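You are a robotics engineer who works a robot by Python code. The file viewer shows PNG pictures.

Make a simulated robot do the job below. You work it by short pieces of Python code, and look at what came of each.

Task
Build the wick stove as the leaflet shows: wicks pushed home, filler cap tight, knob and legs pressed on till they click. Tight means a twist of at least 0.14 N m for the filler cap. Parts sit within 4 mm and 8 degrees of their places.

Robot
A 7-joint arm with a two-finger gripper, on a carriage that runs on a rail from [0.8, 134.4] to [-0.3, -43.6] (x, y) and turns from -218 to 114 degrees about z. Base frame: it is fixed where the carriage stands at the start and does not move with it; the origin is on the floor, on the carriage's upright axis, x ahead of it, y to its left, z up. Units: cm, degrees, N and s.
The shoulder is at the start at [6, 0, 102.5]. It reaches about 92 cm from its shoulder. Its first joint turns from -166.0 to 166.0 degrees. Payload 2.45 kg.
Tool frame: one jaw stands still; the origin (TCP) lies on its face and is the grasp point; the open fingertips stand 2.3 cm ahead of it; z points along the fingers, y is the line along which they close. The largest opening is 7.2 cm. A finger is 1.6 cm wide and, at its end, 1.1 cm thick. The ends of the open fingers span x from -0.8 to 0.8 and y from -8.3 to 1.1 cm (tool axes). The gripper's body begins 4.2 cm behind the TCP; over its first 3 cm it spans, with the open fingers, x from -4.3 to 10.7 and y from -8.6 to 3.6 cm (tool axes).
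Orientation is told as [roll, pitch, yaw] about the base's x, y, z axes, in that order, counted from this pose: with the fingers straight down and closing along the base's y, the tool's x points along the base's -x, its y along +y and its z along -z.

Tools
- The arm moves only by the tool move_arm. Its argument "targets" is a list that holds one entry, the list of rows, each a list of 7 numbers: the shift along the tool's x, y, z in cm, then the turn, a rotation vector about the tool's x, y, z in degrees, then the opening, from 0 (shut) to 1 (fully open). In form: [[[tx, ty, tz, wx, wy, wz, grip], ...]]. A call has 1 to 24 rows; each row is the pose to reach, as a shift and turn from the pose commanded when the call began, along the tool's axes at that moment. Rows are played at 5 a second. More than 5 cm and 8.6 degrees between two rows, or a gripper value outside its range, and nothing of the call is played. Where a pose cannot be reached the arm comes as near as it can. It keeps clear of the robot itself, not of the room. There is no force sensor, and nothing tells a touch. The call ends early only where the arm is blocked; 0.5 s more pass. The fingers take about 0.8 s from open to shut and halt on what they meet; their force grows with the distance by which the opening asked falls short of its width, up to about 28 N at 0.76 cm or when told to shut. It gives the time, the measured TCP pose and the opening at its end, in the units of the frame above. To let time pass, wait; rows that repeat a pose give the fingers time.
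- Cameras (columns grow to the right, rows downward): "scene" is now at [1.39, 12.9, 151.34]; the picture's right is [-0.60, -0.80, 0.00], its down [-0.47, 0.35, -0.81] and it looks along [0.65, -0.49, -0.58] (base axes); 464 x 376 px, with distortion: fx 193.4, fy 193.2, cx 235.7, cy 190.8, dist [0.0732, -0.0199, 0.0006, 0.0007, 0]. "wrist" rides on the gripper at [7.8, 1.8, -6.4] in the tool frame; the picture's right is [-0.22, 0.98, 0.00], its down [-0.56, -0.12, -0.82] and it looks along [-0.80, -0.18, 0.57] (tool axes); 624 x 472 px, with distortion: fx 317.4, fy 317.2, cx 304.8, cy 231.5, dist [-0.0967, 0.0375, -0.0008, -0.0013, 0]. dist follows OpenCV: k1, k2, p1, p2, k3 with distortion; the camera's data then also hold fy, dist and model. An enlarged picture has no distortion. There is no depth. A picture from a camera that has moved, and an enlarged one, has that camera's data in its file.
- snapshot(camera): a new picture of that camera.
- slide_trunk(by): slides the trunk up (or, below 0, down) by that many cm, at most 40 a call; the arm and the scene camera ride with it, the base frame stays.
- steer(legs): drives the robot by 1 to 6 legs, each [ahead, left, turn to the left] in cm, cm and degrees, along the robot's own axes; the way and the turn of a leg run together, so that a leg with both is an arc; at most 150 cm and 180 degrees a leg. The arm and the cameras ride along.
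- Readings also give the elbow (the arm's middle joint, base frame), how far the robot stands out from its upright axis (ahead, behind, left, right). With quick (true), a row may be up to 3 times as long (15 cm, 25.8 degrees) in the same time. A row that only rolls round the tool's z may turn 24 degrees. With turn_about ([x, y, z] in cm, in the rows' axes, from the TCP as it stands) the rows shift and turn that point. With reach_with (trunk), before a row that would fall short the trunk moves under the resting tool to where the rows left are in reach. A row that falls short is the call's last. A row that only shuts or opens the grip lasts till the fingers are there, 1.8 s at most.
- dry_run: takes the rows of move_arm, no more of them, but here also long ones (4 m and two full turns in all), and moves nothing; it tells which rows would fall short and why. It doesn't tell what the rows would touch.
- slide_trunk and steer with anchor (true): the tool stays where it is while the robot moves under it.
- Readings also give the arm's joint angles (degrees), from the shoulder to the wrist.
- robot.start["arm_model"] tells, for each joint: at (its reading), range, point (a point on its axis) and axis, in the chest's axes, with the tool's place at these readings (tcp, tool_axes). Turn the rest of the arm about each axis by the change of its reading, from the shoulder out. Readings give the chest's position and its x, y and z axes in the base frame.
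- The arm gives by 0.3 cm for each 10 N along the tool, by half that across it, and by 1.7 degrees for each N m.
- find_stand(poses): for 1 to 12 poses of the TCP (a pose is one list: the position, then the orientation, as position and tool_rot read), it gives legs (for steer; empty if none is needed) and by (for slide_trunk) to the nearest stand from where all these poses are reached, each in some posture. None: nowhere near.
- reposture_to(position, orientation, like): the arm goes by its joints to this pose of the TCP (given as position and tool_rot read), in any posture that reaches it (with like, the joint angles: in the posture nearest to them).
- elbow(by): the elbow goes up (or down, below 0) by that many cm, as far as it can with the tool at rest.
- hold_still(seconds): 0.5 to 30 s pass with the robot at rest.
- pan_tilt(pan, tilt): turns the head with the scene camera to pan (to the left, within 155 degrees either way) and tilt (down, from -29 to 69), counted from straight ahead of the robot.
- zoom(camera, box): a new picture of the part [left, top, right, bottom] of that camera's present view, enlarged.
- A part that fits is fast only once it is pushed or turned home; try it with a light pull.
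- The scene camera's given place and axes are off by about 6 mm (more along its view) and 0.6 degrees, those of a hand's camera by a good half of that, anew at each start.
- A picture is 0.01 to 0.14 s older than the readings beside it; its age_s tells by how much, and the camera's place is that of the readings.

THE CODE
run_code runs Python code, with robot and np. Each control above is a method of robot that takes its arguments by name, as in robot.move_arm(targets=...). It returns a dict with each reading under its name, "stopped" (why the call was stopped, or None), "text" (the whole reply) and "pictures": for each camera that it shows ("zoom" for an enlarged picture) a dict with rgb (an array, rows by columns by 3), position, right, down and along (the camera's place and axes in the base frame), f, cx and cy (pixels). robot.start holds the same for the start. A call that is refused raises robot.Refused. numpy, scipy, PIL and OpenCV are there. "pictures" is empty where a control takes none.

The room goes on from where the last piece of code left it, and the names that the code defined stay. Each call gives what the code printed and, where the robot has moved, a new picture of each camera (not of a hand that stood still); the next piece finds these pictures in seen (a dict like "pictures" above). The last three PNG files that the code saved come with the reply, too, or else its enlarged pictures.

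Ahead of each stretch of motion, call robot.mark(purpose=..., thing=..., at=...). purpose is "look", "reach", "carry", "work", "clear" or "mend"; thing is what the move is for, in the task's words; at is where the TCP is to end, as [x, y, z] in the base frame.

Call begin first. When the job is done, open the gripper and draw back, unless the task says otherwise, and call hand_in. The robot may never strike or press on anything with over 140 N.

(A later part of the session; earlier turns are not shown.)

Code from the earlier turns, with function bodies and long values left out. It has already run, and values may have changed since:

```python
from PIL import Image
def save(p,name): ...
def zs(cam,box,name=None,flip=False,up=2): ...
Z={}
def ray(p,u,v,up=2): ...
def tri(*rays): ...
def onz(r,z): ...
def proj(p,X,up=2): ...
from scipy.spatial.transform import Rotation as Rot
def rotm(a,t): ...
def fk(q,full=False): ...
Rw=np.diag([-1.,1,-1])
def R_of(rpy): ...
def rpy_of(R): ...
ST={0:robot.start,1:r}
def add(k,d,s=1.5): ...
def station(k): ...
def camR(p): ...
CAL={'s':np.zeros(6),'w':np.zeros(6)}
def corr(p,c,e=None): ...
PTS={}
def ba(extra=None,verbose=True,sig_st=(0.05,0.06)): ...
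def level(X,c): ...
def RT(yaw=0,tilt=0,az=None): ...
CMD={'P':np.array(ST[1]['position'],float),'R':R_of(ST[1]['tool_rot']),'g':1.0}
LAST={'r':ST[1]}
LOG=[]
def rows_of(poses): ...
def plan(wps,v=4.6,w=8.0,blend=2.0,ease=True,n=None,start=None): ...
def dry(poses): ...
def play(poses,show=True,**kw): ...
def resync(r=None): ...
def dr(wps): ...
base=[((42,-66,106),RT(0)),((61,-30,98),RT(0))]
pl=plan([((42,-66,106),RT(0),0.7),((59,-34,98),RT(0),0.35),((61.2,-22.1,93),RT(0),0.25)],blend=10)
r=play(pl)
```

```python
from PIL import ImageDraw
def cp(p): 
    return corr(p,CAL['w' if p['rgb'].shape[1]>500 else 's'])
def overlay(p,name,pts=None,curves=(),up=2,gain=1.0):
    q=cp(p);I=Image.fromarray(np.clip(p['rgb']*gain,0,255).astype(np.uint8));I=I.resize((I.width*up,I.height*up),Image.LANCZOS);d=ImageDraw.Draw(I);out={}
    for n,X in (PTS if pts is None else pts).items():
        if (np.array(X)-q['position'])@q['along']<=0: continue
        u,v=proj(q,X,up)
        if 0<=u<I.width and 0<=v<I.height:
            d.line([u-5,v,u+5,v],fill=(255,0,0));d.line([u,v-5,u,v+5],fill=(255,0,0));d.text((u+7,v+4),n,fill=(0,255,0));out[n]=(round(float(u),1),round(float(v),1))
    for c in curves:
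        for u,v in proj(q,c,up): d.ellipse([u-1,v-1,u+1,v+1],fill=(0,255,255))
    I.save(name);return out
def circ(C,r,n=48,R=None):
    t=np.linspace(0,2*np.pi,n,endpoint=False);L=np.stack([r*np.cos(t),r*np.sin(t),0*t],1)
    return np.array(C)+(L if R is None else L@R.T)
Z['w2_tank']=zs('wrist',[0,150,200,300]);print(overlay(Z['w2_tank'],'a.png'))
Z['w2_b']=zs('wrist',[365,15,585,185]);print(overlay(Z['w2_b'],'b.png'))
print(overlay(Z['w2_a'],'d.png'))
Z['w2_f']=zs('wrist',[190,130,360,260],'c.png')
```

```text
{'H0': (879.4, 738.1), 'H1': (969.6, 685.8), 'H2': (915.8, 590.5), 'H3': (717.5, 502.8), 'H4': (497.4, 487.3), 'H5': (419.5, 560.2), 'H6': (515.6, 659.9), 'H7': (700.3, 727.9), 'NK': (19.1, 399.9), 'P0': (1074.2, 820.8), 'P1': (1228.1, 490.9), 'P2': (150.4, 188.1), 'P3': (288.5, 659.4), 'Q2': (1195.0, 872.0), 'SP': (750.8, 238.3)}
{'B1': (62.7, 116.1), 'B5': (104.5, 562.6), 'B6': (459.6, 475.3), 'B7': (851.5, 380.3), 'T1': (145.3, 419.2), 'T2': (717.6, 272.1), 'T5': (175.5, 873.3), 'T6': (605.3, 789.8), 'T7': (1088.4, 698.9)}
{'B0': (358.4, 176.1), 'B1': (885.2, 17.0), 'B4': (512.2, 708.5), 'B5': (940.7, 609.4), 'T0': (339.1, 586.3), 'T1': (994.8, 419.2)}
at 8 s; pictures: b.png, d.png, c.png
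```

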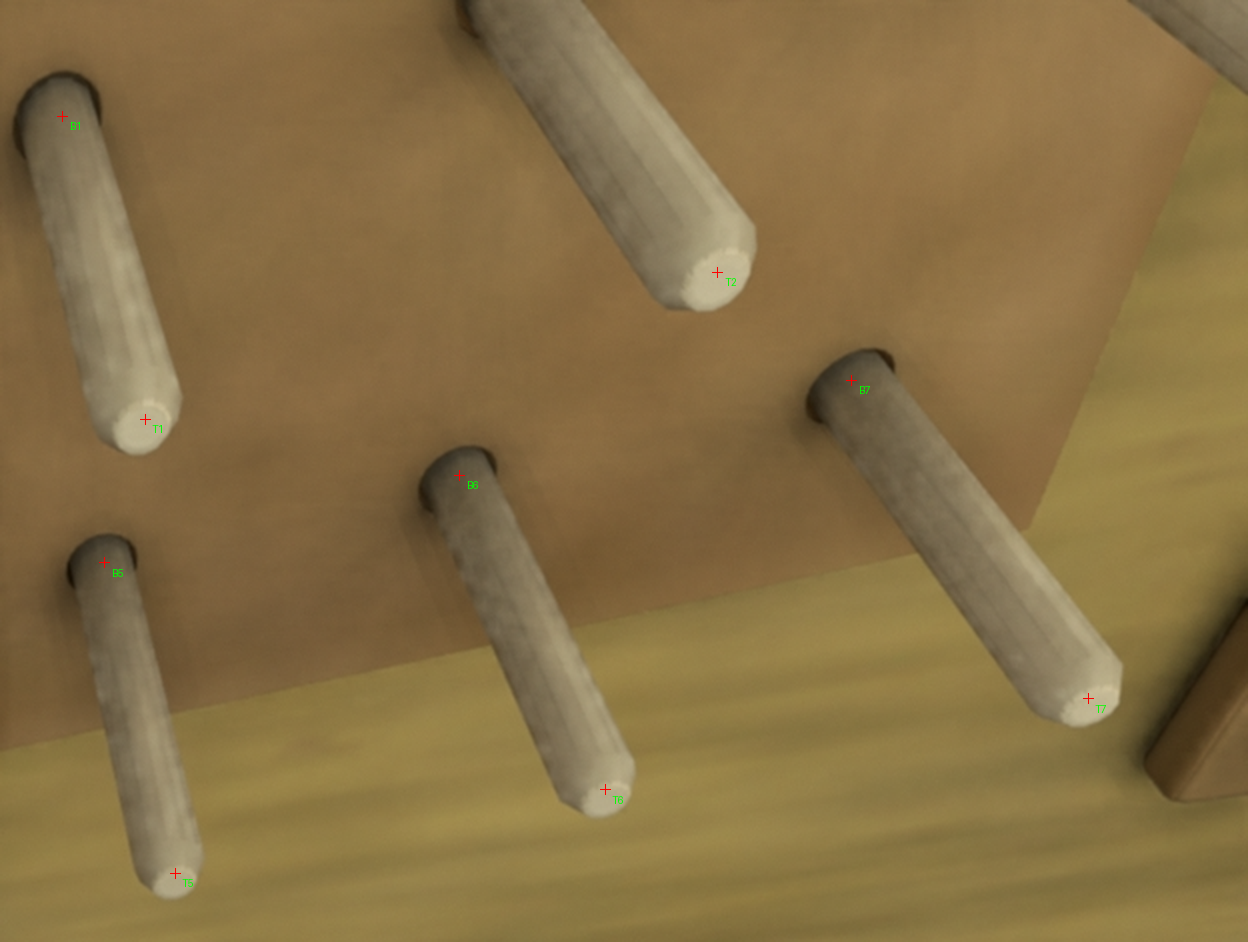

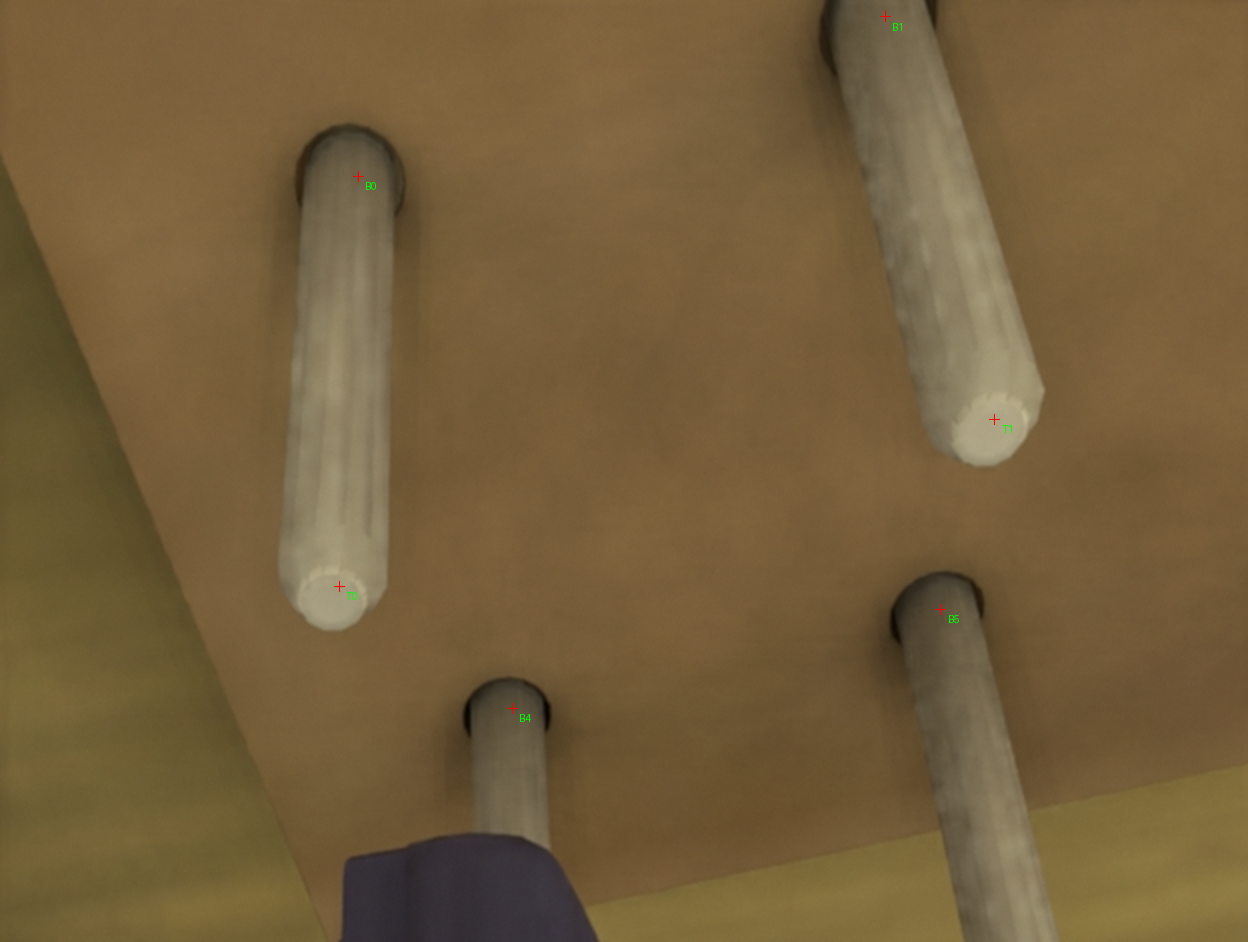

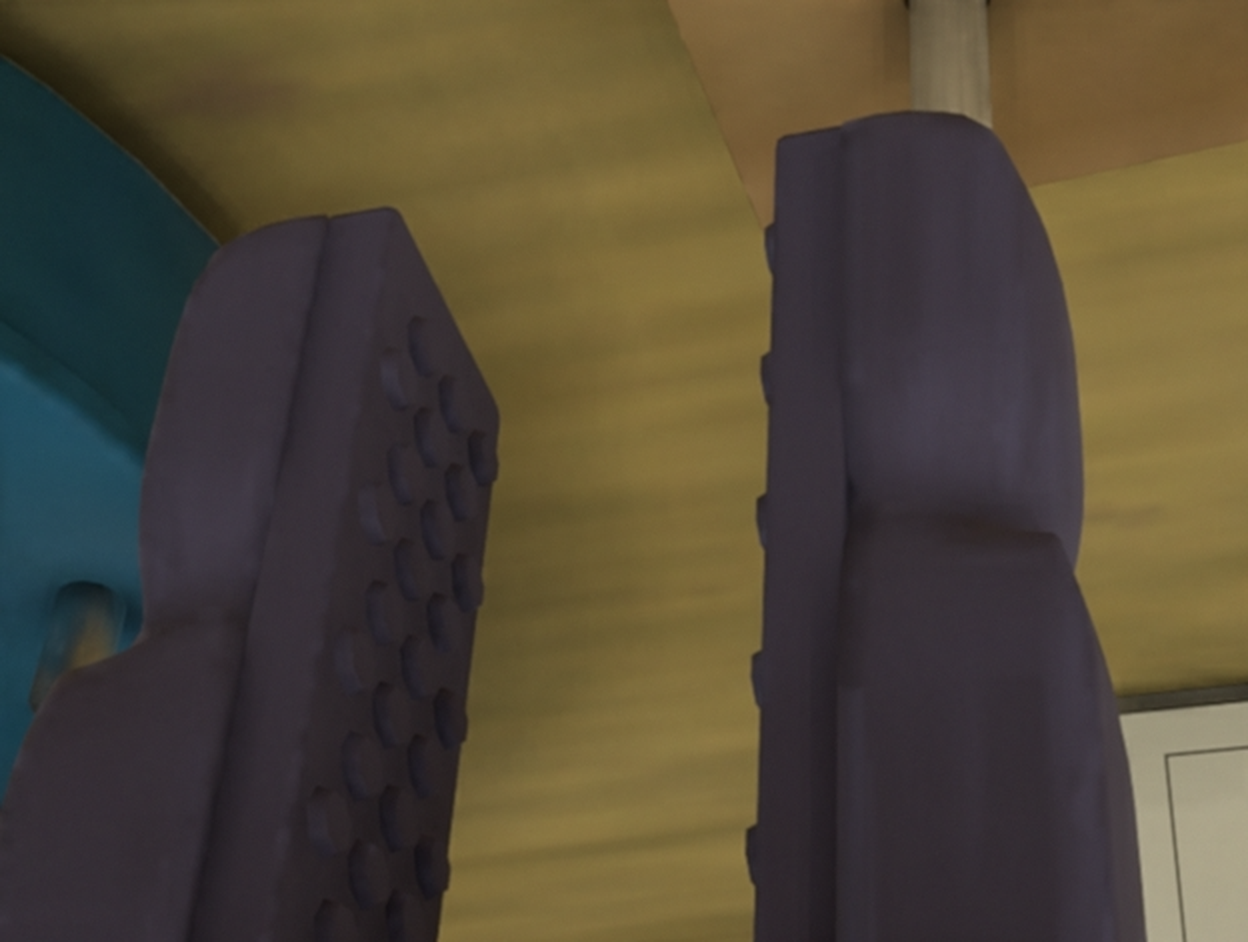

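```python
import cv2
from scipy import ndimage as ndi
def blob(p,X,rad=0.42,ch=0,search=2.2):
    """centre of a dark round hole near point X, in 2x coords"""
    q=cp(p);c=proj(q,circ(X,rad),1);u0,v0=c.mean(0);h=np.ptp(c,axis=0)/2*search+2
    H,W=p['rgb'].shape[:2];x0,x1,y0,y1=int(u0-h[0]),int(u0+h[0])+2,int(v0-h[1]),int(v0+h[1])+2
    if x0<0 or y0<0 or x1>W or y1>H: return None
    a=ndi.gaussian_filter(p['rgb'][y0:y1,x0:x1,ch].astype(float),0.7)
    yy,xx=np.mgrid[y0:y1,x0:x1];S=np.linalg.inv(np.cov(c.T)*2)
    best=None
    for it in range(6):
        d=np.stack([xx-u0,yy-v0],-1);rr=np.sqrt(np.einsum('...i,ij,...j',d,S,d))
        lo=np.median(a[rr<0.6]);hi=np.median(a[(rr>1.25)&(rr<1.6)])
        if hi-lo<8: return None
        wgt=np.clip(((hi+lo)/2-a)/(0.4*(hi-lo))+0.5,0,1)*(rr<1.45)
        u0,v0=(wgt*xx).sum()/wgt.sum(),(wgt*yy).sum()/wgt.sum()
    area=wgt.sum();r_est=rad*np.sqrt(area/cv2.contourArea(c.astype(np.float32)))
    return (u0+0.5)*2-0.5,(v0+0.5)*2-0.5,r_est
for i in range(8):
    b=blob(Z['w2_tank'],PTS[f'H{i}']);print(i,b)
    if b: add('w2_tank',{f'H{i}':b[:2]},2)
add('w2_a',dict(T0=(332,600),T1=(991,430),B0=(350,181),B4=(507,715),B5=(937,614)),3)
add('w2_b',dict(T2=(716,280),T5=(174,882),T6=(605,799),T7=(1090,706),B1=(58,119),B6=(458,481),B7=(850,386)),3)
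X,SD=ba(level)
for n in X:
    if n[0] in 'HTBP': print(n,X[n],SD[n])
overlay(Z['w2_tank'],'a.png',gain=1.4)
```

```text
0 (np.float64(874.1567748211362), np.float64(743.5339911625733), np.float64(0.40999701488761503))
1 (np.float64(964.3355236223108), np.float64(691.2407985744892), np.float64(0.4137656140781882))
2 (np.float64(908.8855787597042), np.float64(596.195964079195), np.float64(0.4116097617284667))
3 (np.float64(710.2405290217508), np.float64(508.2103443307683), np.float64(0.4154851120003597))
4 (np.float64(490.0458089100758), np.float64(493.8208855476951), np.float64(0.4150406981042855))
5 (np.float64(411.6774270576821), np.float64(565.6803736061747), np.float64(0.4088975016861868))
6 (np.float64(509.45691698409007), np.float64(665.39901684975), np.float64(0.414261803059879))
7 (np.float64(695.0870934230944), np.float64(733.5645699655298), np.float64(0.4106535626321618))
cal {'s': array([ 0.432, -0.154, -0.475, -0.268,  0.433, -0.518]), 'w': array([ 0.063, -0.02 ,  0.139, -0.004, -0.111,  0.076])} sd [0.262 0.259 0.254 0.111 0.1   0.091 0.232 0.227 0.241 0.091 0.068 0.074] cost 19.104177148563988
s1_far rms 0.28 st [-0.004  0.007 -0.     0.011  0.017  0.012]
s1_parts rms 0.31 st [-0.004  0.007 -0.     0.011  0.017  0.012]
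s1_tank rms 0.35 st [-0.004  0.007 -0.     0.011  0.017  0.012]
s1_wicks rms 0.67 st [-0.004  0.007 -0.     0.011  0.017  0.012]
s_far rms 0.36 st [-0.    -0.009  0.004 -0.016 -0.009 -0.013]
s_legs rms 0.21 st [-0.    -0.009  0.004 -0.016 -0.009 -0.013]
s_parts rms 0.73 st [-0.    -0.009  0.004 -0.016 -0.009 -0.013]
s_tank rms 0.47 st [-0.    -0.009  0.004 -0.016 -0.009 -0.013]
s_wicks rms 0.68 st [-0.    -0.009  0.004 -0.016 -0.009 -0.013]
w1_far rms 0.94 st [ 0.     0.004  0.006  0.014  0.001 -0.014]
w1_tank rms 0.6 st [ 0.     0.004  0.006  0.014  0.001 -0.014]
w2_a rms 0.44 st [ 0.001  0.004 -0.016 -0.005 -0.004  0.006]
w2_b rms 0.53 st [ 0.001  0.004 -0.016 -0.005 -0.004  0.006]
w2_tank rms 0.19 st [ 0.001  0.004 -0.016 -0.005 -0.004  0.006]
w_legs rms 0.27 st [ 0.003 -0.006  0.006 -0.009  0.003  0.003]
w_parts rms 1.18 st [ 0.003 -0.006  0.006 -0.009  0.003  0.003]
w_tank rms 0.68 st [ 0.003 -0.006  0.006 -0.009  0.003  0.003]
w_wicks rms 0.76 st [ 0.003 -0.006  0.006 -0.009  0.003  0.003]
B0 [ 61.201 -22.57   82.06 ] [0.247 0.24  0.242]
B1 [ 60.968 -18.58   82.06 ] [0.248 0.24  0.243]
B2 [ 60.747 -14.572  82.058] [0.25  0.241 0.243]
B3 [ 60.508 -10.586  82.056] [0.25  0.242 0.243]
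B4 [ 66.198 -22.282  82.061] [0.251 0.242 0.243]
B5 [ 65.988 -18.291  82.059] [0.251 0.241 0.243]
B6 [ 65.741 -14.292  82.059] [0.251 0.242 0.243]
B7 [ 65.496 -10.299  82.055] [0.251 0.242 0.243]
H0 [ 75.643 -41.617  85.567] [0.255 0.244 0.245]
H1 [ 74.433 -39.141  85.569] [0.254 0.244 0.245]
H2 [ 71.839 -38.238  85.568] [0.252 0.243 0.245]
H3 [ 69.369 -39.442  85.567] [0.25  0.243 0.244]
H4 [ 68.461 -42.023  85.563] [0.25  0.243 0.244]
H5 [ 69.685 -44.51   85.557] [0.251 0.244 0.245]
H6 [ 72.283 -45.402  85.557] [0.253 0.244 0.245]
H7 [ 74.729 -44.213  85.567] [0.254 0.245 0.245]
P0 [ 80.484 -41.338  84.808] [0.263 0.246 0.246]
P1 [ 71.516 -33.363  84.81 ] [0.255 0.243 0.245]
P2 [ 63.587 -42.344  84.805] [0.251 0.243 0.245]
P3 [ 72.514 -50.318  84.801] [0.26  0.245 0.246]
T0 [ 61.197 -22.585  87.418] [0.246 0.239 0.241]
T1 [ 60.961 -18.595  87.415] [0.246 0.239 0.241]
T2 [ 60.723 -14.61   87.418] [0.246 0.24  0.241]
T3 [ 60.493 -10.613  87.421] [0.249 0.241 0.242]
T4 [ 66.149 -22.283  87.421] [0.253 0.241 0.242]
T5 [ 65.937 -18.308  87.417] [0.25  0.241 0.242]
T6 [ 65.703 -14.318  87.418] [0.25  0.241 0.242]
T7 [ 65.491 -10.317  87.415] [0.249 0.242 0.242]
at 8 s; pictures: a.png
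```

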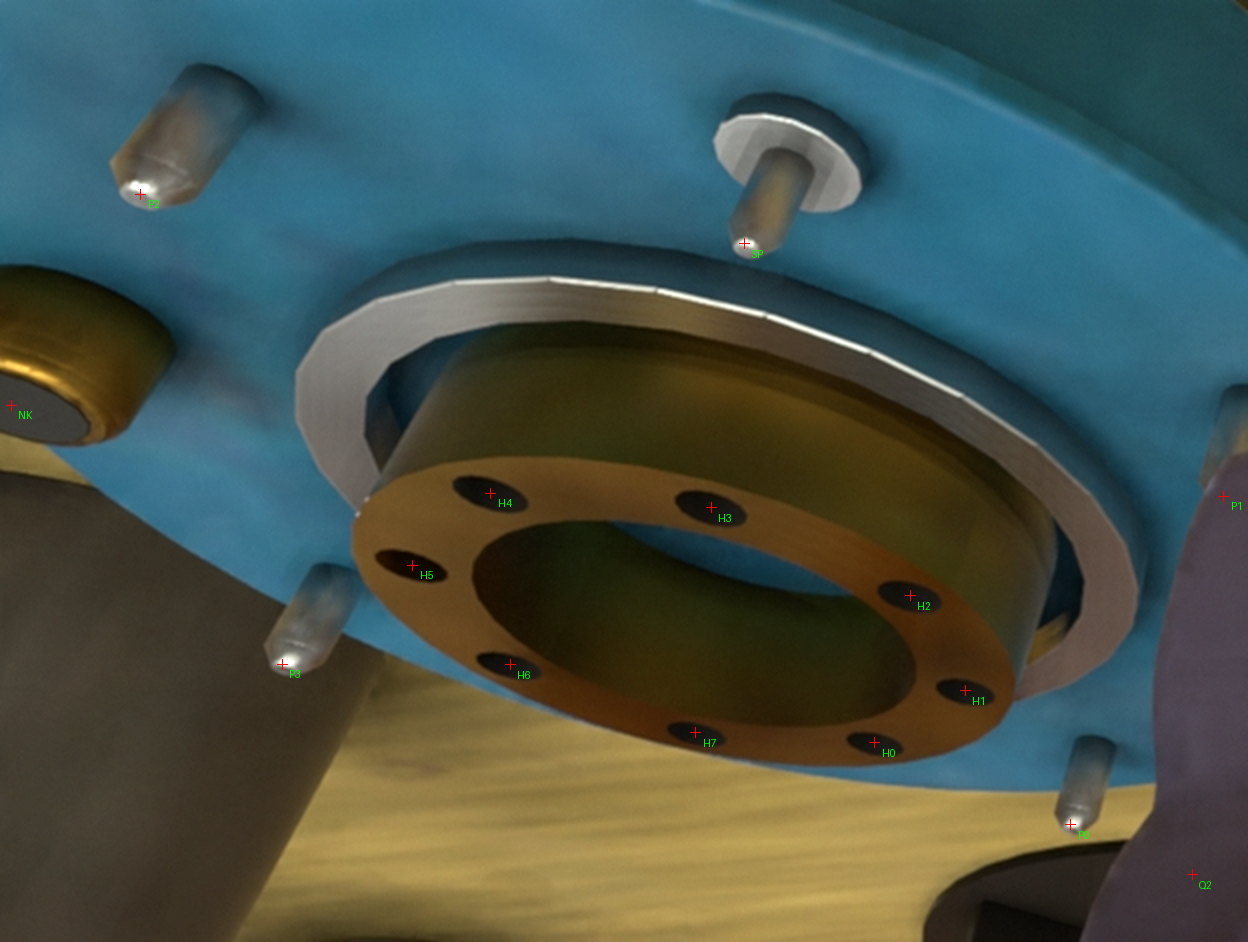

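```python
az,el=np.radians(12.58),np.radians(35.0)
_al=np.array([-np.cos(az)*np.cos(el),-np.sin(az)*np.cos(el),np.sin(el)]);_ri=np.array([-np.sin(az),np.cos(az),0]);CAM_R=np.array([_ri,np.cross(_al,_ri),_al]).T
CAM_T=np.array([7.8,1.82,-6.38])
def toolpose(p):
    R=camR(p)@CAM_R.T;return np.array(p['position'])-R@CAM_T,R
def here():
    return toolpose(robot.snapshot(camera='wrist')['pictures']['wrist'])
def intool(p):
    """corrected camera, expressed in the tool frame"""
    P,R=toolpose(p);q=cp(p);o=dict(q);o.update(position=R.T@(q['position']-P),right=R.T@q['right'],down=R.T@q['down'],along=R.T@q['along']);return o
for k,s in (('w_tank',0),('w1_tank',1),('w2_a',2)):
    P,R=toolpose(Z[k]);print(P,rpy_of(R),ST[s]['position'],ST[s]['tool_rot'])
A=intool(Z['f_mov']);B=intool(Z['w2_f'])
for a,b in [((718,72),(396,208)),((842,186),(499,412)),((729,154),(421,345)),((692,181),(394,378)),((806,220),(484,458))]:
    o1,d1=ray(A,*a);o2,d2=ray(B,*b)
    print(tri((o1+[0,7.19,0],d1),(o2+[0,1.79,0],d2)))
o,d=ray(B,778,139);print('fixed corner',[o+d*(x-o[0])/d[0] for x in (0.7,0.8,0.9)])
o,d=ray(B,756,930);print('fixed edge',[o+d*(x-o[0])/d[0] for x in (0.7,0.8,0.9)])
q=cp(Z['w2_a']);a=onz(ray(q,279,560),87.1);b=onz(ray(q,388,575),87.1);print('wick dia',np.linalg.norm(a-b),a,b)
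a=onz(ray(q,299,600),87.42);b=onz(ray(q,366,600),87.42);print('tip dia',np.linalg.norm(a-b))
a=onz(ray(q,295,181),82.06);b=onz(ray(q,406,181),82.06);print('block hole',np.linalg.norm(a-b))
```

```text
[ 15.174 -40.063 107.646] [-0.101  0.05  -0.012] [15.12, -40.08, 107.72] [0.1, 0.0, 0.0]
[ 14.391 -83.496 107.592] [-0.072  0.003 -0.577] [14.42, -83.6, 107.57] [0.0, 0.1, -0.6]
[ 61.193 -22.218  93.054] [-0.178  0.158  0.016] [61.13, -22.24, 93.2] [-0.1, 0.2, 0.0]
(array([ 0.734, -0.17 ,  2.232]), np.float64(0.0010859614899972536))
(array([-0.748, -0.176,  2.262]), np.float64(0.02527222412771691))
(array([ 0.386, -0.114,  1.651]), np.float64(0.02113577863629926))
(array([ 0.56 , -0.135,  1.255]), np.float64(0.010596892715067077))
(array([-0.481, -0.108,  1.675]), np.float64(0.022804479313675456))
fixed corner [array([ 0.7 , -0.03,  2.28]), array([ 0.8  , -0.003,  2.157]), array([0.9  , 0.024, 2.035])]
fixed edge [array([ 0.7  , -0.041, -2.089]), array([ 0.8  , -0.014, -2.149]), array([ 0.9  ,  0.014, -2.209])]
wick dia 0.6912319064521818 [ 61.069 -22.909  87.1  ] [ 61.32  -22.265  87.1  ]
tip dia 0.41660304042143487
block hole 0.8485846883962662
at 8 s; pictures: none, as the robot has not moved
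```

```python
def sync():
    P,R=here();CMD.update(P=P,R=R);return P,R
def go(wps,show=True,**kw):
    r=play(plan(wps,**kw),show=False)
    P,R=toolpose(r['pictures']['wrist']) if 'wrist' in r['pictures'] else here()
    if show: print('t',r['time_s'],'P',P.round(2),'err',(P-CMD['P']).round(2),'rot err',np.degrees(Rot.from_matrix(R@CMD['R'].T).as_rotvec()).round(2),'w',r['gripper_width'],'q',r['joint angles'],'trunk',r['chest position'][2])
    return P,R
sync()
def wickpos(i):
    b,t=PTS[f'B{i}'],PTS[f'T{i}'];return np.array([(b[0]+t[0])/2,(b[1]+t[1])/2,87.42])
w=wickpos(0)
robot.mark(purpose='reach',thing='wick',at=[61.2,-22.15,88.3])
go([(w+[0,0.55,2.6],RT(0),0.22),(w+[0,0.44,0.87],RT(0),0.2)],v=2.0,blend=0.5)
p=zs('wrist',[220,60,390,190]);overlay(p,'a.png')
```

```text
t 9.0 P [ 61.12 -22.03  88.34] err [-0.07  0.11  0.05] rot err [ 0.17 -0.07 -0.12] w 1.5 q [-3.0, 53.6, 32.2, 84.0, -49.2, 60.7, 28.3] trunk 102.56
at 9 s; pictures: scene, wrist, a.png
```

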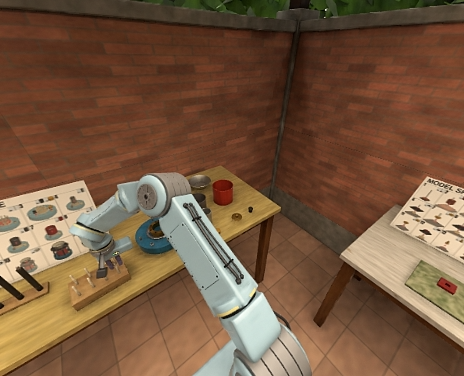

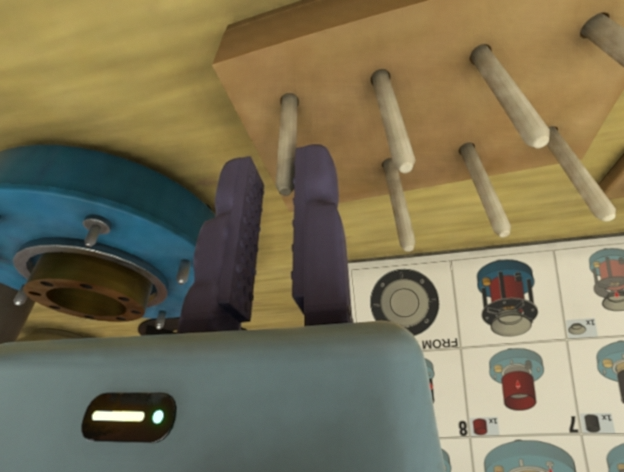

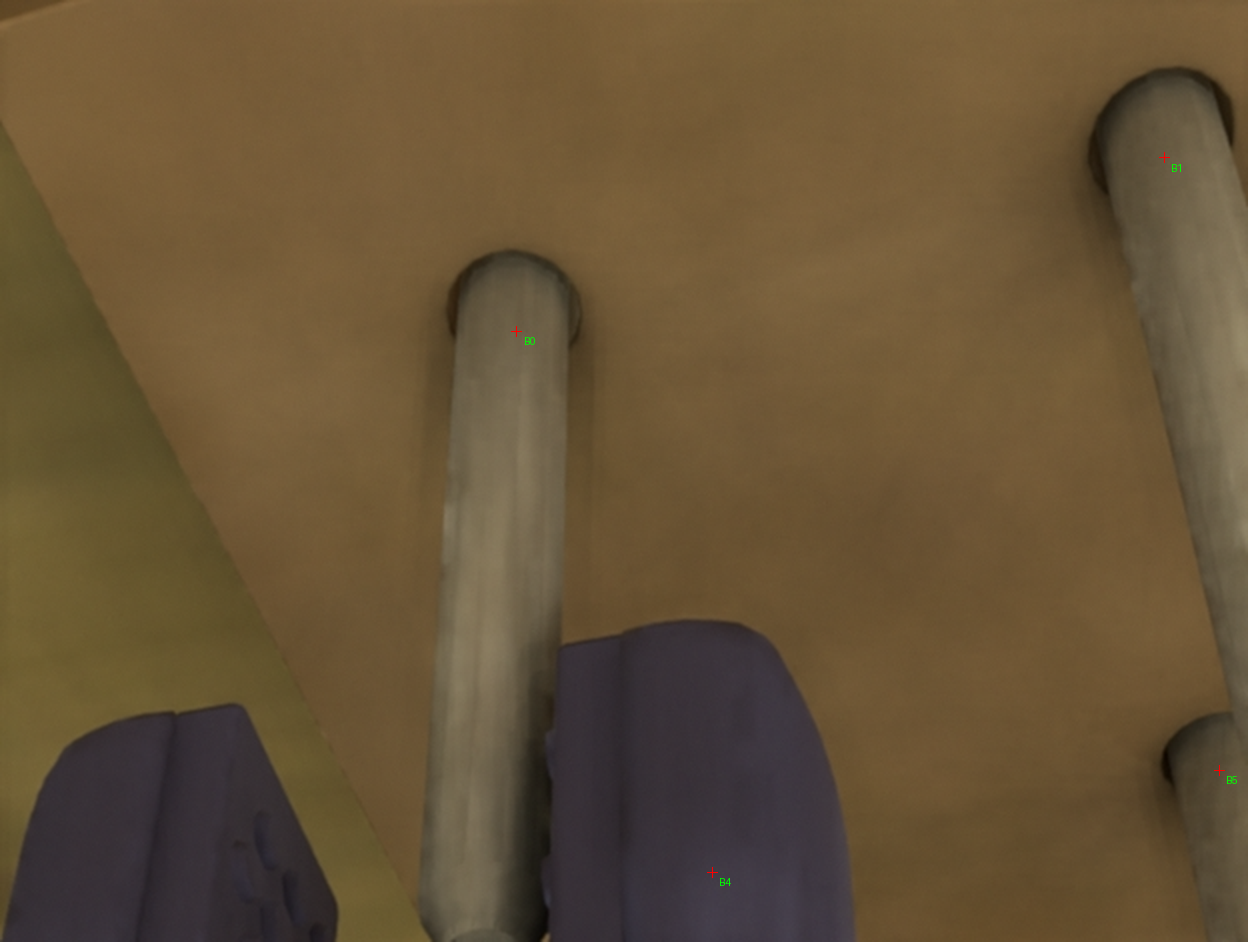

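```python
Z['w3_tank']=zs('wrist',[0,200,200,350]);Z['w3_b']=zs('wrist',[365,50,624,255]);Z['w3_a']=p
print(overlay(Z['w3_b'],'b.png'))
for i in range(8):
    b=blob(Z['w3_tank'],PTS[f'H{i}']);print(i,b and np.round(b,2),proj(cp(Z['w3_tank']),PTS[f'H{i}']))
overlay(Z['w3_tank'],'a.png',gain=1.4)
print(LAST['r']['position'],LAST['r']['tool_rot'],CMD['P'])
```

```text
{'B1': (97.9, 167.1), 'B2': (561.4, 44.2), 'B5': (132.0, 546.9), 'B6': (482.3, 474.3), 'B7': (874.5, 392.7), 'T1': (202.9, 568.0), 'T2': (833.1, 442.2), 'T5': (214.5, 915.4), 'T6': (653.9, 852.4), 'T7': (1159.5, 780.9)}
0 [763.03 722.56   0.41] [768.945 730.718]
1 [856.82 680.12   0.41] [862.076 688.769]
2 [784.59 603.03   0.41] [790.159 612.562]
3 [549.16 530.92   0.42] [556.507 542.178]
4 [299.3  520.36   0.42] [306.884 531.199]
5 [223.88 580.85   0.41] [231.509 591.12 ]
6 [347.47 661.78   0.42] [356.45  671.067]
7 [565.5  716.25   0.42] [570.976 724.061]
[61.16, -21.93, 88.37] [0.2, -0.1, 0.1] [ 61.199 -22.137  88.29 ]
at 9 s; pictures: b.png, a.png
```

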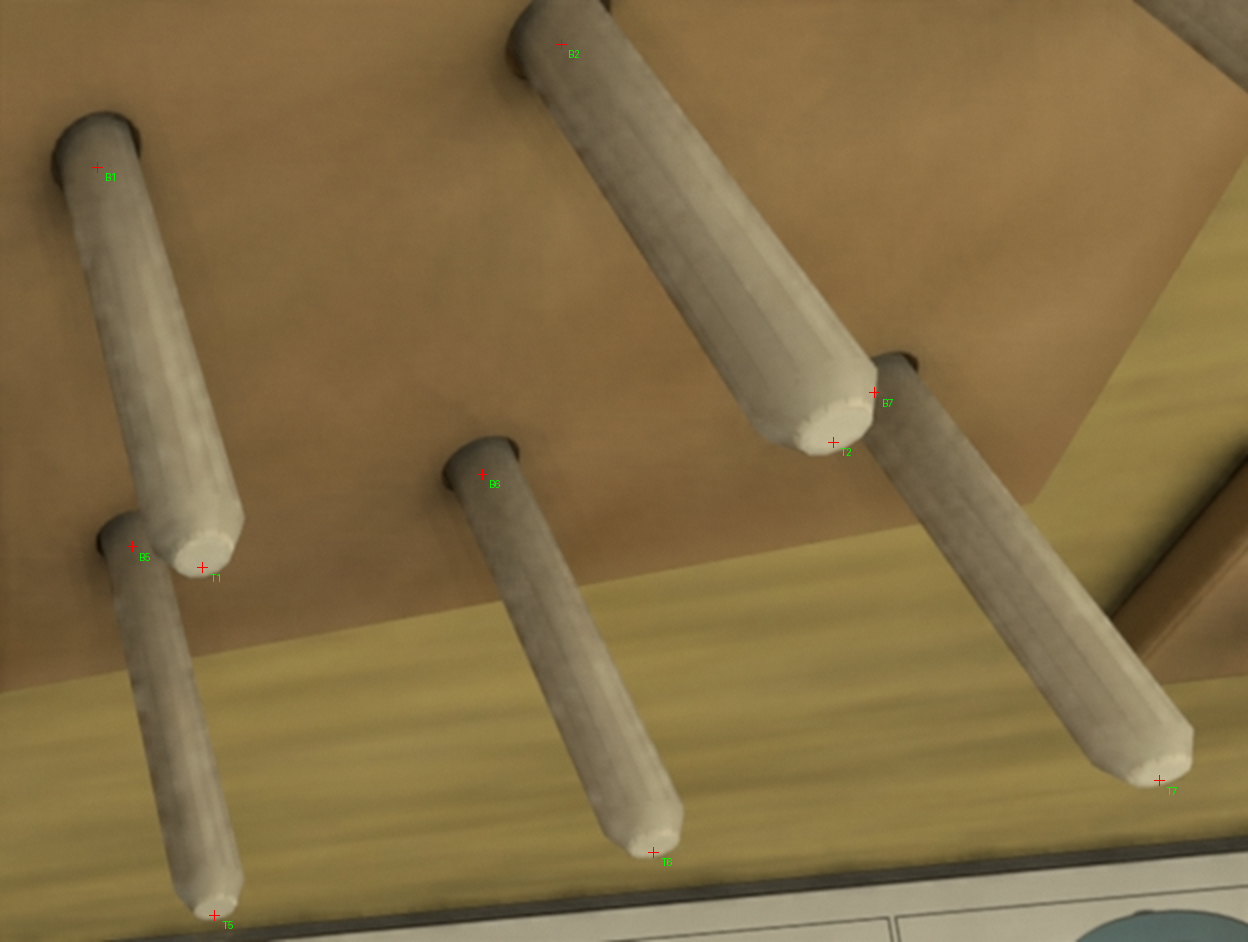

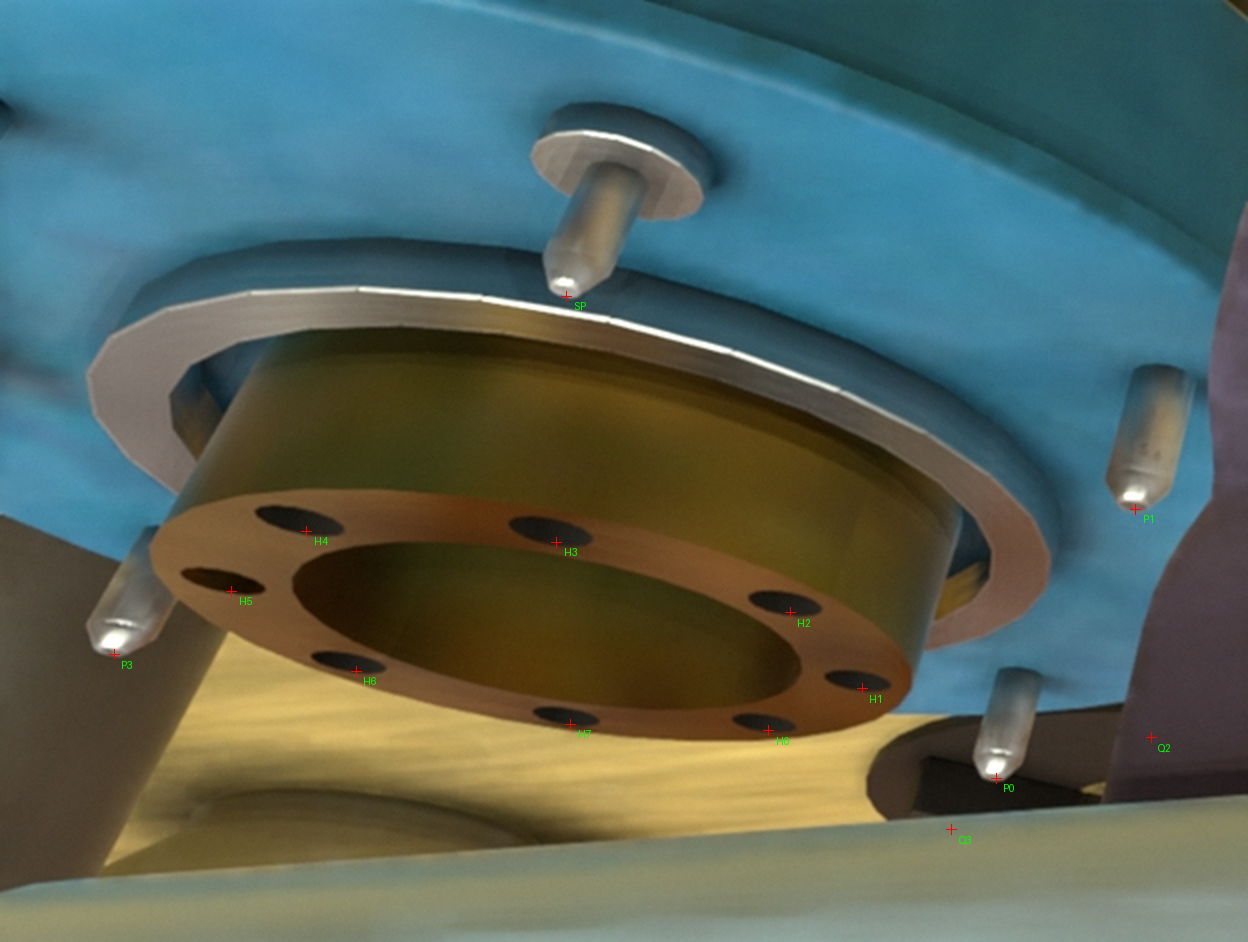

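```python
for i in range(8):
    b=blob(Z['w3_tank'],PTS[f'H{i}']); add('w3_tank',{f'H{i}':b[:2]},2)
add('w3_tank',dict(SP=(564,288),P1=(1134,499),P0=(995,770),P3=(113,644)),3)
add('w2_tank',dict(SP=(745,246),P2=(140,196),P3=(285,665),P0=(1073,826)),3)
add('w3_b',dict(T1=(203,554),T2=(834,426),T5=(215,907),T6=(654,843),T7=(1159,772),B1=(96,156),B6=(481,465)),3)
add('w3_a',dict(B0=(513,313)),3)
X,SD=ba(level,sig_st=(0.08,0.1))
for n in X:
    if n[0] in 'HTBPS': print(n,X[n])
```

```text
cal {'s': array([ 0.433, -0.132, -0.454, -0.271,  0.427, -0.533]), 'w': array([ 0.067, -0.015,  0.136, -0.004, -0.1  ,  0.04 ])} sd [0.269 0.264 0.261 0.125 0.123 0.113 0.233 0.227 0.241 0.096 0.088 0.09 ] cost 22.550337059031875
s1_far rms 0.28 st [-0.006  0.009  0.007  0.009  0.023  0.013]
s1_parts rms 0.29 st [-0.006  0.009  0.007  0.009  0.023  0.013]
s1_tank rms 0.48 st [-0.006  0.009  0.007  0.009  0.023  0.013]
s1_wicks rms 0.68 st [-0.006  0.009  0.007  0.009  0.023  0.013]
s_far rms 0.36 st [-0.006 -0.013  0.002 -0.022 -0.    -0.015]
s_legs rms 0.19 st [-0.006 -0.013  0.002 -0.022 -0.    -0.015]
s_parts rms 0.73 st [-0.006 -0.013  0.002 -0.022 -0.    -0.015]
s_tank rms 0.51 st [-0.006 -0.013  0.002 -0.022 -0.    -0.015]
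s_wicks rms 0.68 st [-0.006 -0.013  0.002 -0.022 -0.    -0.015]
w1_far rms 0.92 st [ 0.001  0.011  0.003  0.026  0.014 -0.029]
w1_tank rms 0.65 st [ 0.001  0.011  0.003  0.026  0.014 -0.029]
w2_a rms 0.38 st [-0.035  0.011 -0.045  0.001 -0.003 -0.034]
w2_b rms 0.54 st [-0.035  0.011 -0.045  0.001 -0.003 -0.034]
w2_tank rms 0.43 st [-0.035  0.011 -0.045  0.001 -0.003 -0.034]
w3_a rms 0.45 st [ 0.045 -0.004  0.027 -0.03  -0.038  0.061]
w3_b rms 0.71 st [ 0.045 -0.004  0.027 -0.03  -0.038  0.061]
w3_tank rms 0.83 st [ 0.045 -0.004  0.027 -0.03  -0.038  0.061]
w_legs rms 0.25 st [ 0.001 -0.013  0.005 -0.     0.026 -0.008]
w_parts rms 1.15 st [ 0.001 -0.013  0.005 -0.     0.026 -0.008]
w_tank rms 0.59 st [ 0.001 -0.013  0.005 -0.     0.026 -0.008]
w_wicks rms 0.76 st [ 0.001 -0.013  0.005 -0.     0.026 -0.008]
B0 [ 61.164 -22.569  82.042]
B1 [ 60.932 -18.581  82.041]
B2 [ 60.708 -14.571  82.039]
B3 [ 60.467 -10.587  82.037]
B4 [ 66.157 -22.279  82.041]
B5 [ 65.948 -18.289  82.04 ]
B6 [ 65.697 -14.294  82.039]
B7 [ 65.455 -10.3    82.035]
H0 [ 75.593 -41.609  85.553]
H1 [ 74.386 -39.132  85.553]
H2 [ 71.794 -38.229  85.552]
H3 [ 69.32  -39.435  85.551]
H4 [ 68.416 -42.015  85.548]
H5 [ 69.639 -44.502  85.542]
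H6 [ 72.227 -45.398  85.545]
H7 [ 74.688 -44.204  85.553]
P0 [ 80.473 -41.316  84.776]
P1 [ 71.494 -33.346  84.779]
P2 [ 63.557 -42.338  84.781]
P3 [ 72.511 -50.292  84.766]
SP [ 65.726 -36.265  84.802]
T0 [ 61.159 -22.58   87.398]
T1 [ 60.923 -18.589  87.395]
T2 [ 60.681 -14.61   87.397]
T3 [ 60.453 -10.614  87.401]
T4 [ 66.111 -22.278  87.401]
T5 [ 65.9   -18.299  87.398]
T6 [ 65.661 -14.315  87.398]
T7 [ 65.454 -10.318  87.394]
at 9 s; pictures: none, as the robot has not moved
```

```python
robot.mark(purpose='carry',thing='wick',at=[75.6,-41.2,96.9])
g0=CMD['P']+[0,-0.11,0];R0=RT(0)
play([(g0,R0,0.13),(g0,R0,0.0),(g0,R0,0.0)])
h=PTS['H0']
P,R=go([(g0+[0,0,6],R0),(g0+[1,-1.5,9.2],R0),(np.r_[h[0]-1,h[1]+2,g0[2]+9.2],R0),(np.r_[h[0],h[1]+0.42,g0[2]+8.4],R0)],v=4,blend=1.5)
p=zs('wrist',[230,0,400,128]);overlay(p,'a.png')
```

```text
t 9.8 pos [ 61.23 -22.09  88.53] err [0.031 0.157 0.24 ] rot err [ 0.2 -0.1  0.1] w 0.67 q [-2.9, 53.5, 32.2, 84.1, -49.2, 60.6, 28.2] trunk 102.55
t 12.3 P [ 75.71 -40.97  96.71] err [0.11 0.22 0.02] rot err [ 0.27 -0.14  0.03] w 0.67 q [5.8, 63.3, 27.3, 41.2, -53.0, 94.9, -17.1] trunk 102.5
at 12 s; pictures: scene, wrist, a.png
```

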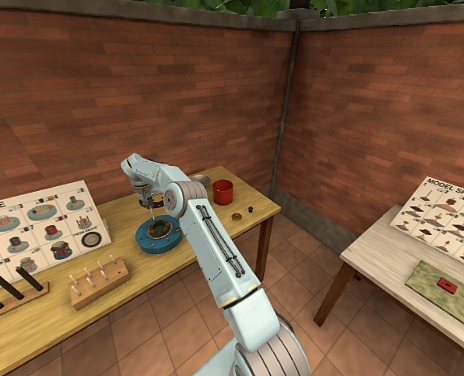

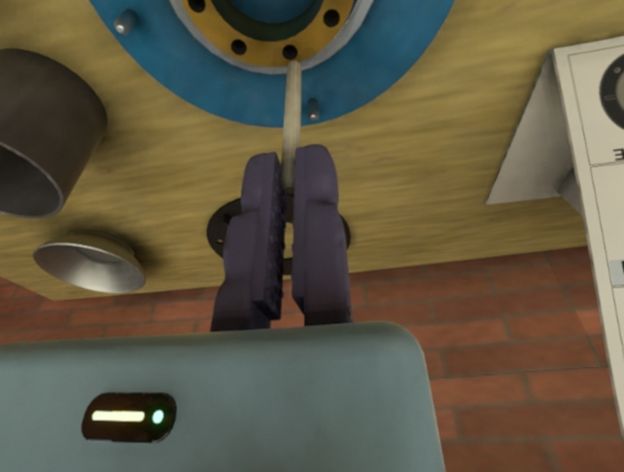

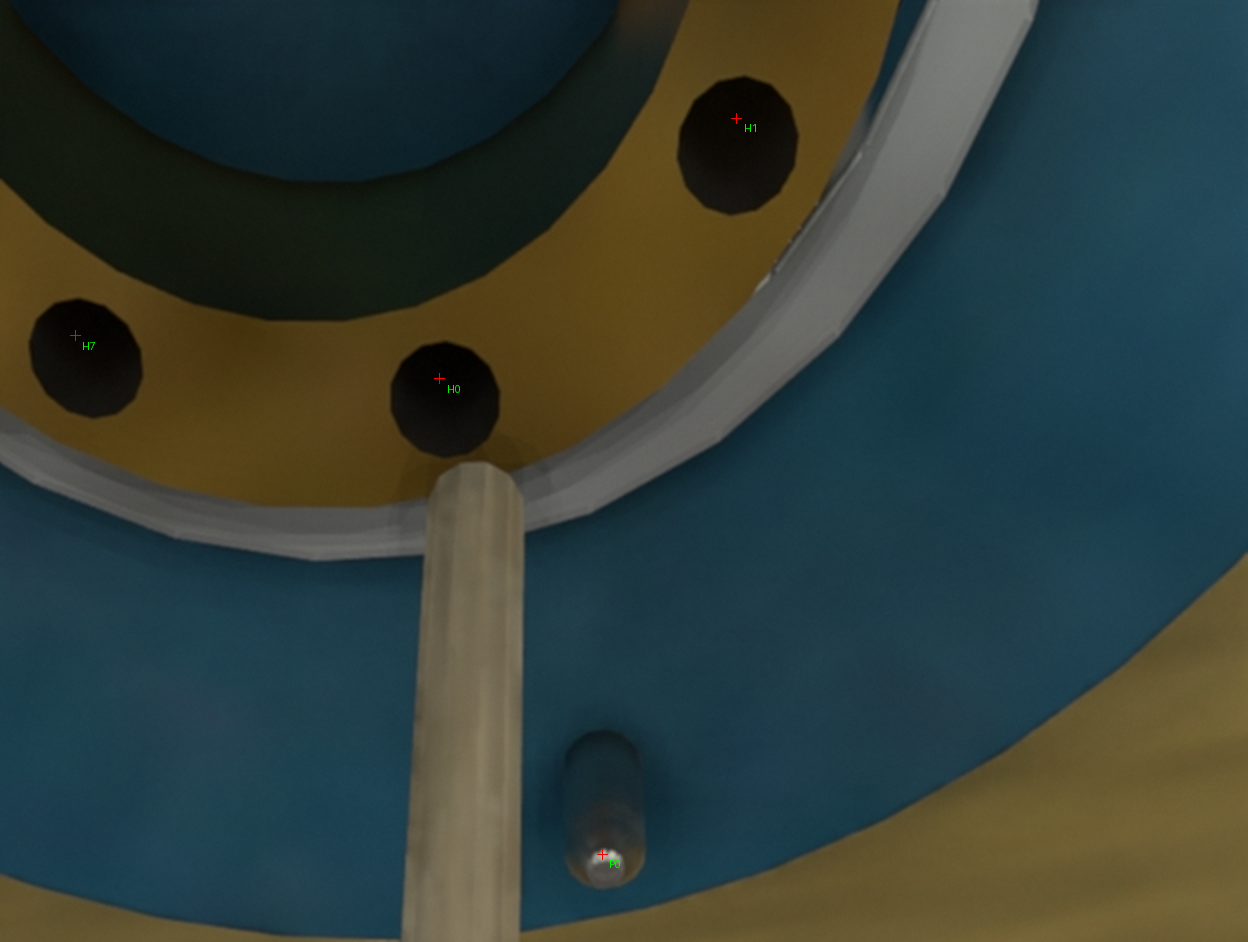

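```python
Z['w4_a']=p
Z['s4']=zs('scene',[122,190,199,252]);overlay(Z['s4'],'a.png',up=3)
Z['w4_b']=zs('wrist',[100,0,400,226]);overlay(Z['w4_b'],'b.png')
Z['w4_bowl']=zs('wrist',[20,200,160,306],'c.png')
for k in ['w4_a','w4_b']:
  for i in range(8):
    b=blob(Z[k],PTS[f'H{i}'],search=1.9);print(k,i,b and np.round(b,2),proj(cp(Z[k]),PTS[f'H{i}']))
```

```text
w4_a 0 [444.96 399.66   0.42] [439.556 378.839]
w4_a 1 None [736.89  118.403]
w4_a 2 None [ 822.043 -410.491]
w4_a 3 None [ 531.679 -977.402]
w4_a 4 None [   -9.558 -1076.246]
w4_a 5 None [-324.772 -583.333]
w4_a 6 None [-236.153   -6.524]
w4_a 7 None [ 75.097 335.513]
w4_b 0 [792.98 239.62   0.41] [790.208 227.882]
w4_b 1 None [962.17  77.26]
w4_b 2 None [1011.418 -228.624]
w4_b 3 None [ 843.487 -556.495]
w4_b 4 None [ 530.465 -613.661]
w4_b 5 None [ 348.162 -328.587]
w4_b 6 None [399.414   5.009]
w4_b 7 [585.17 215.38   0.41] [579.425 202.825]
at 12 s; pictures: a.png, b.png, c.png
```

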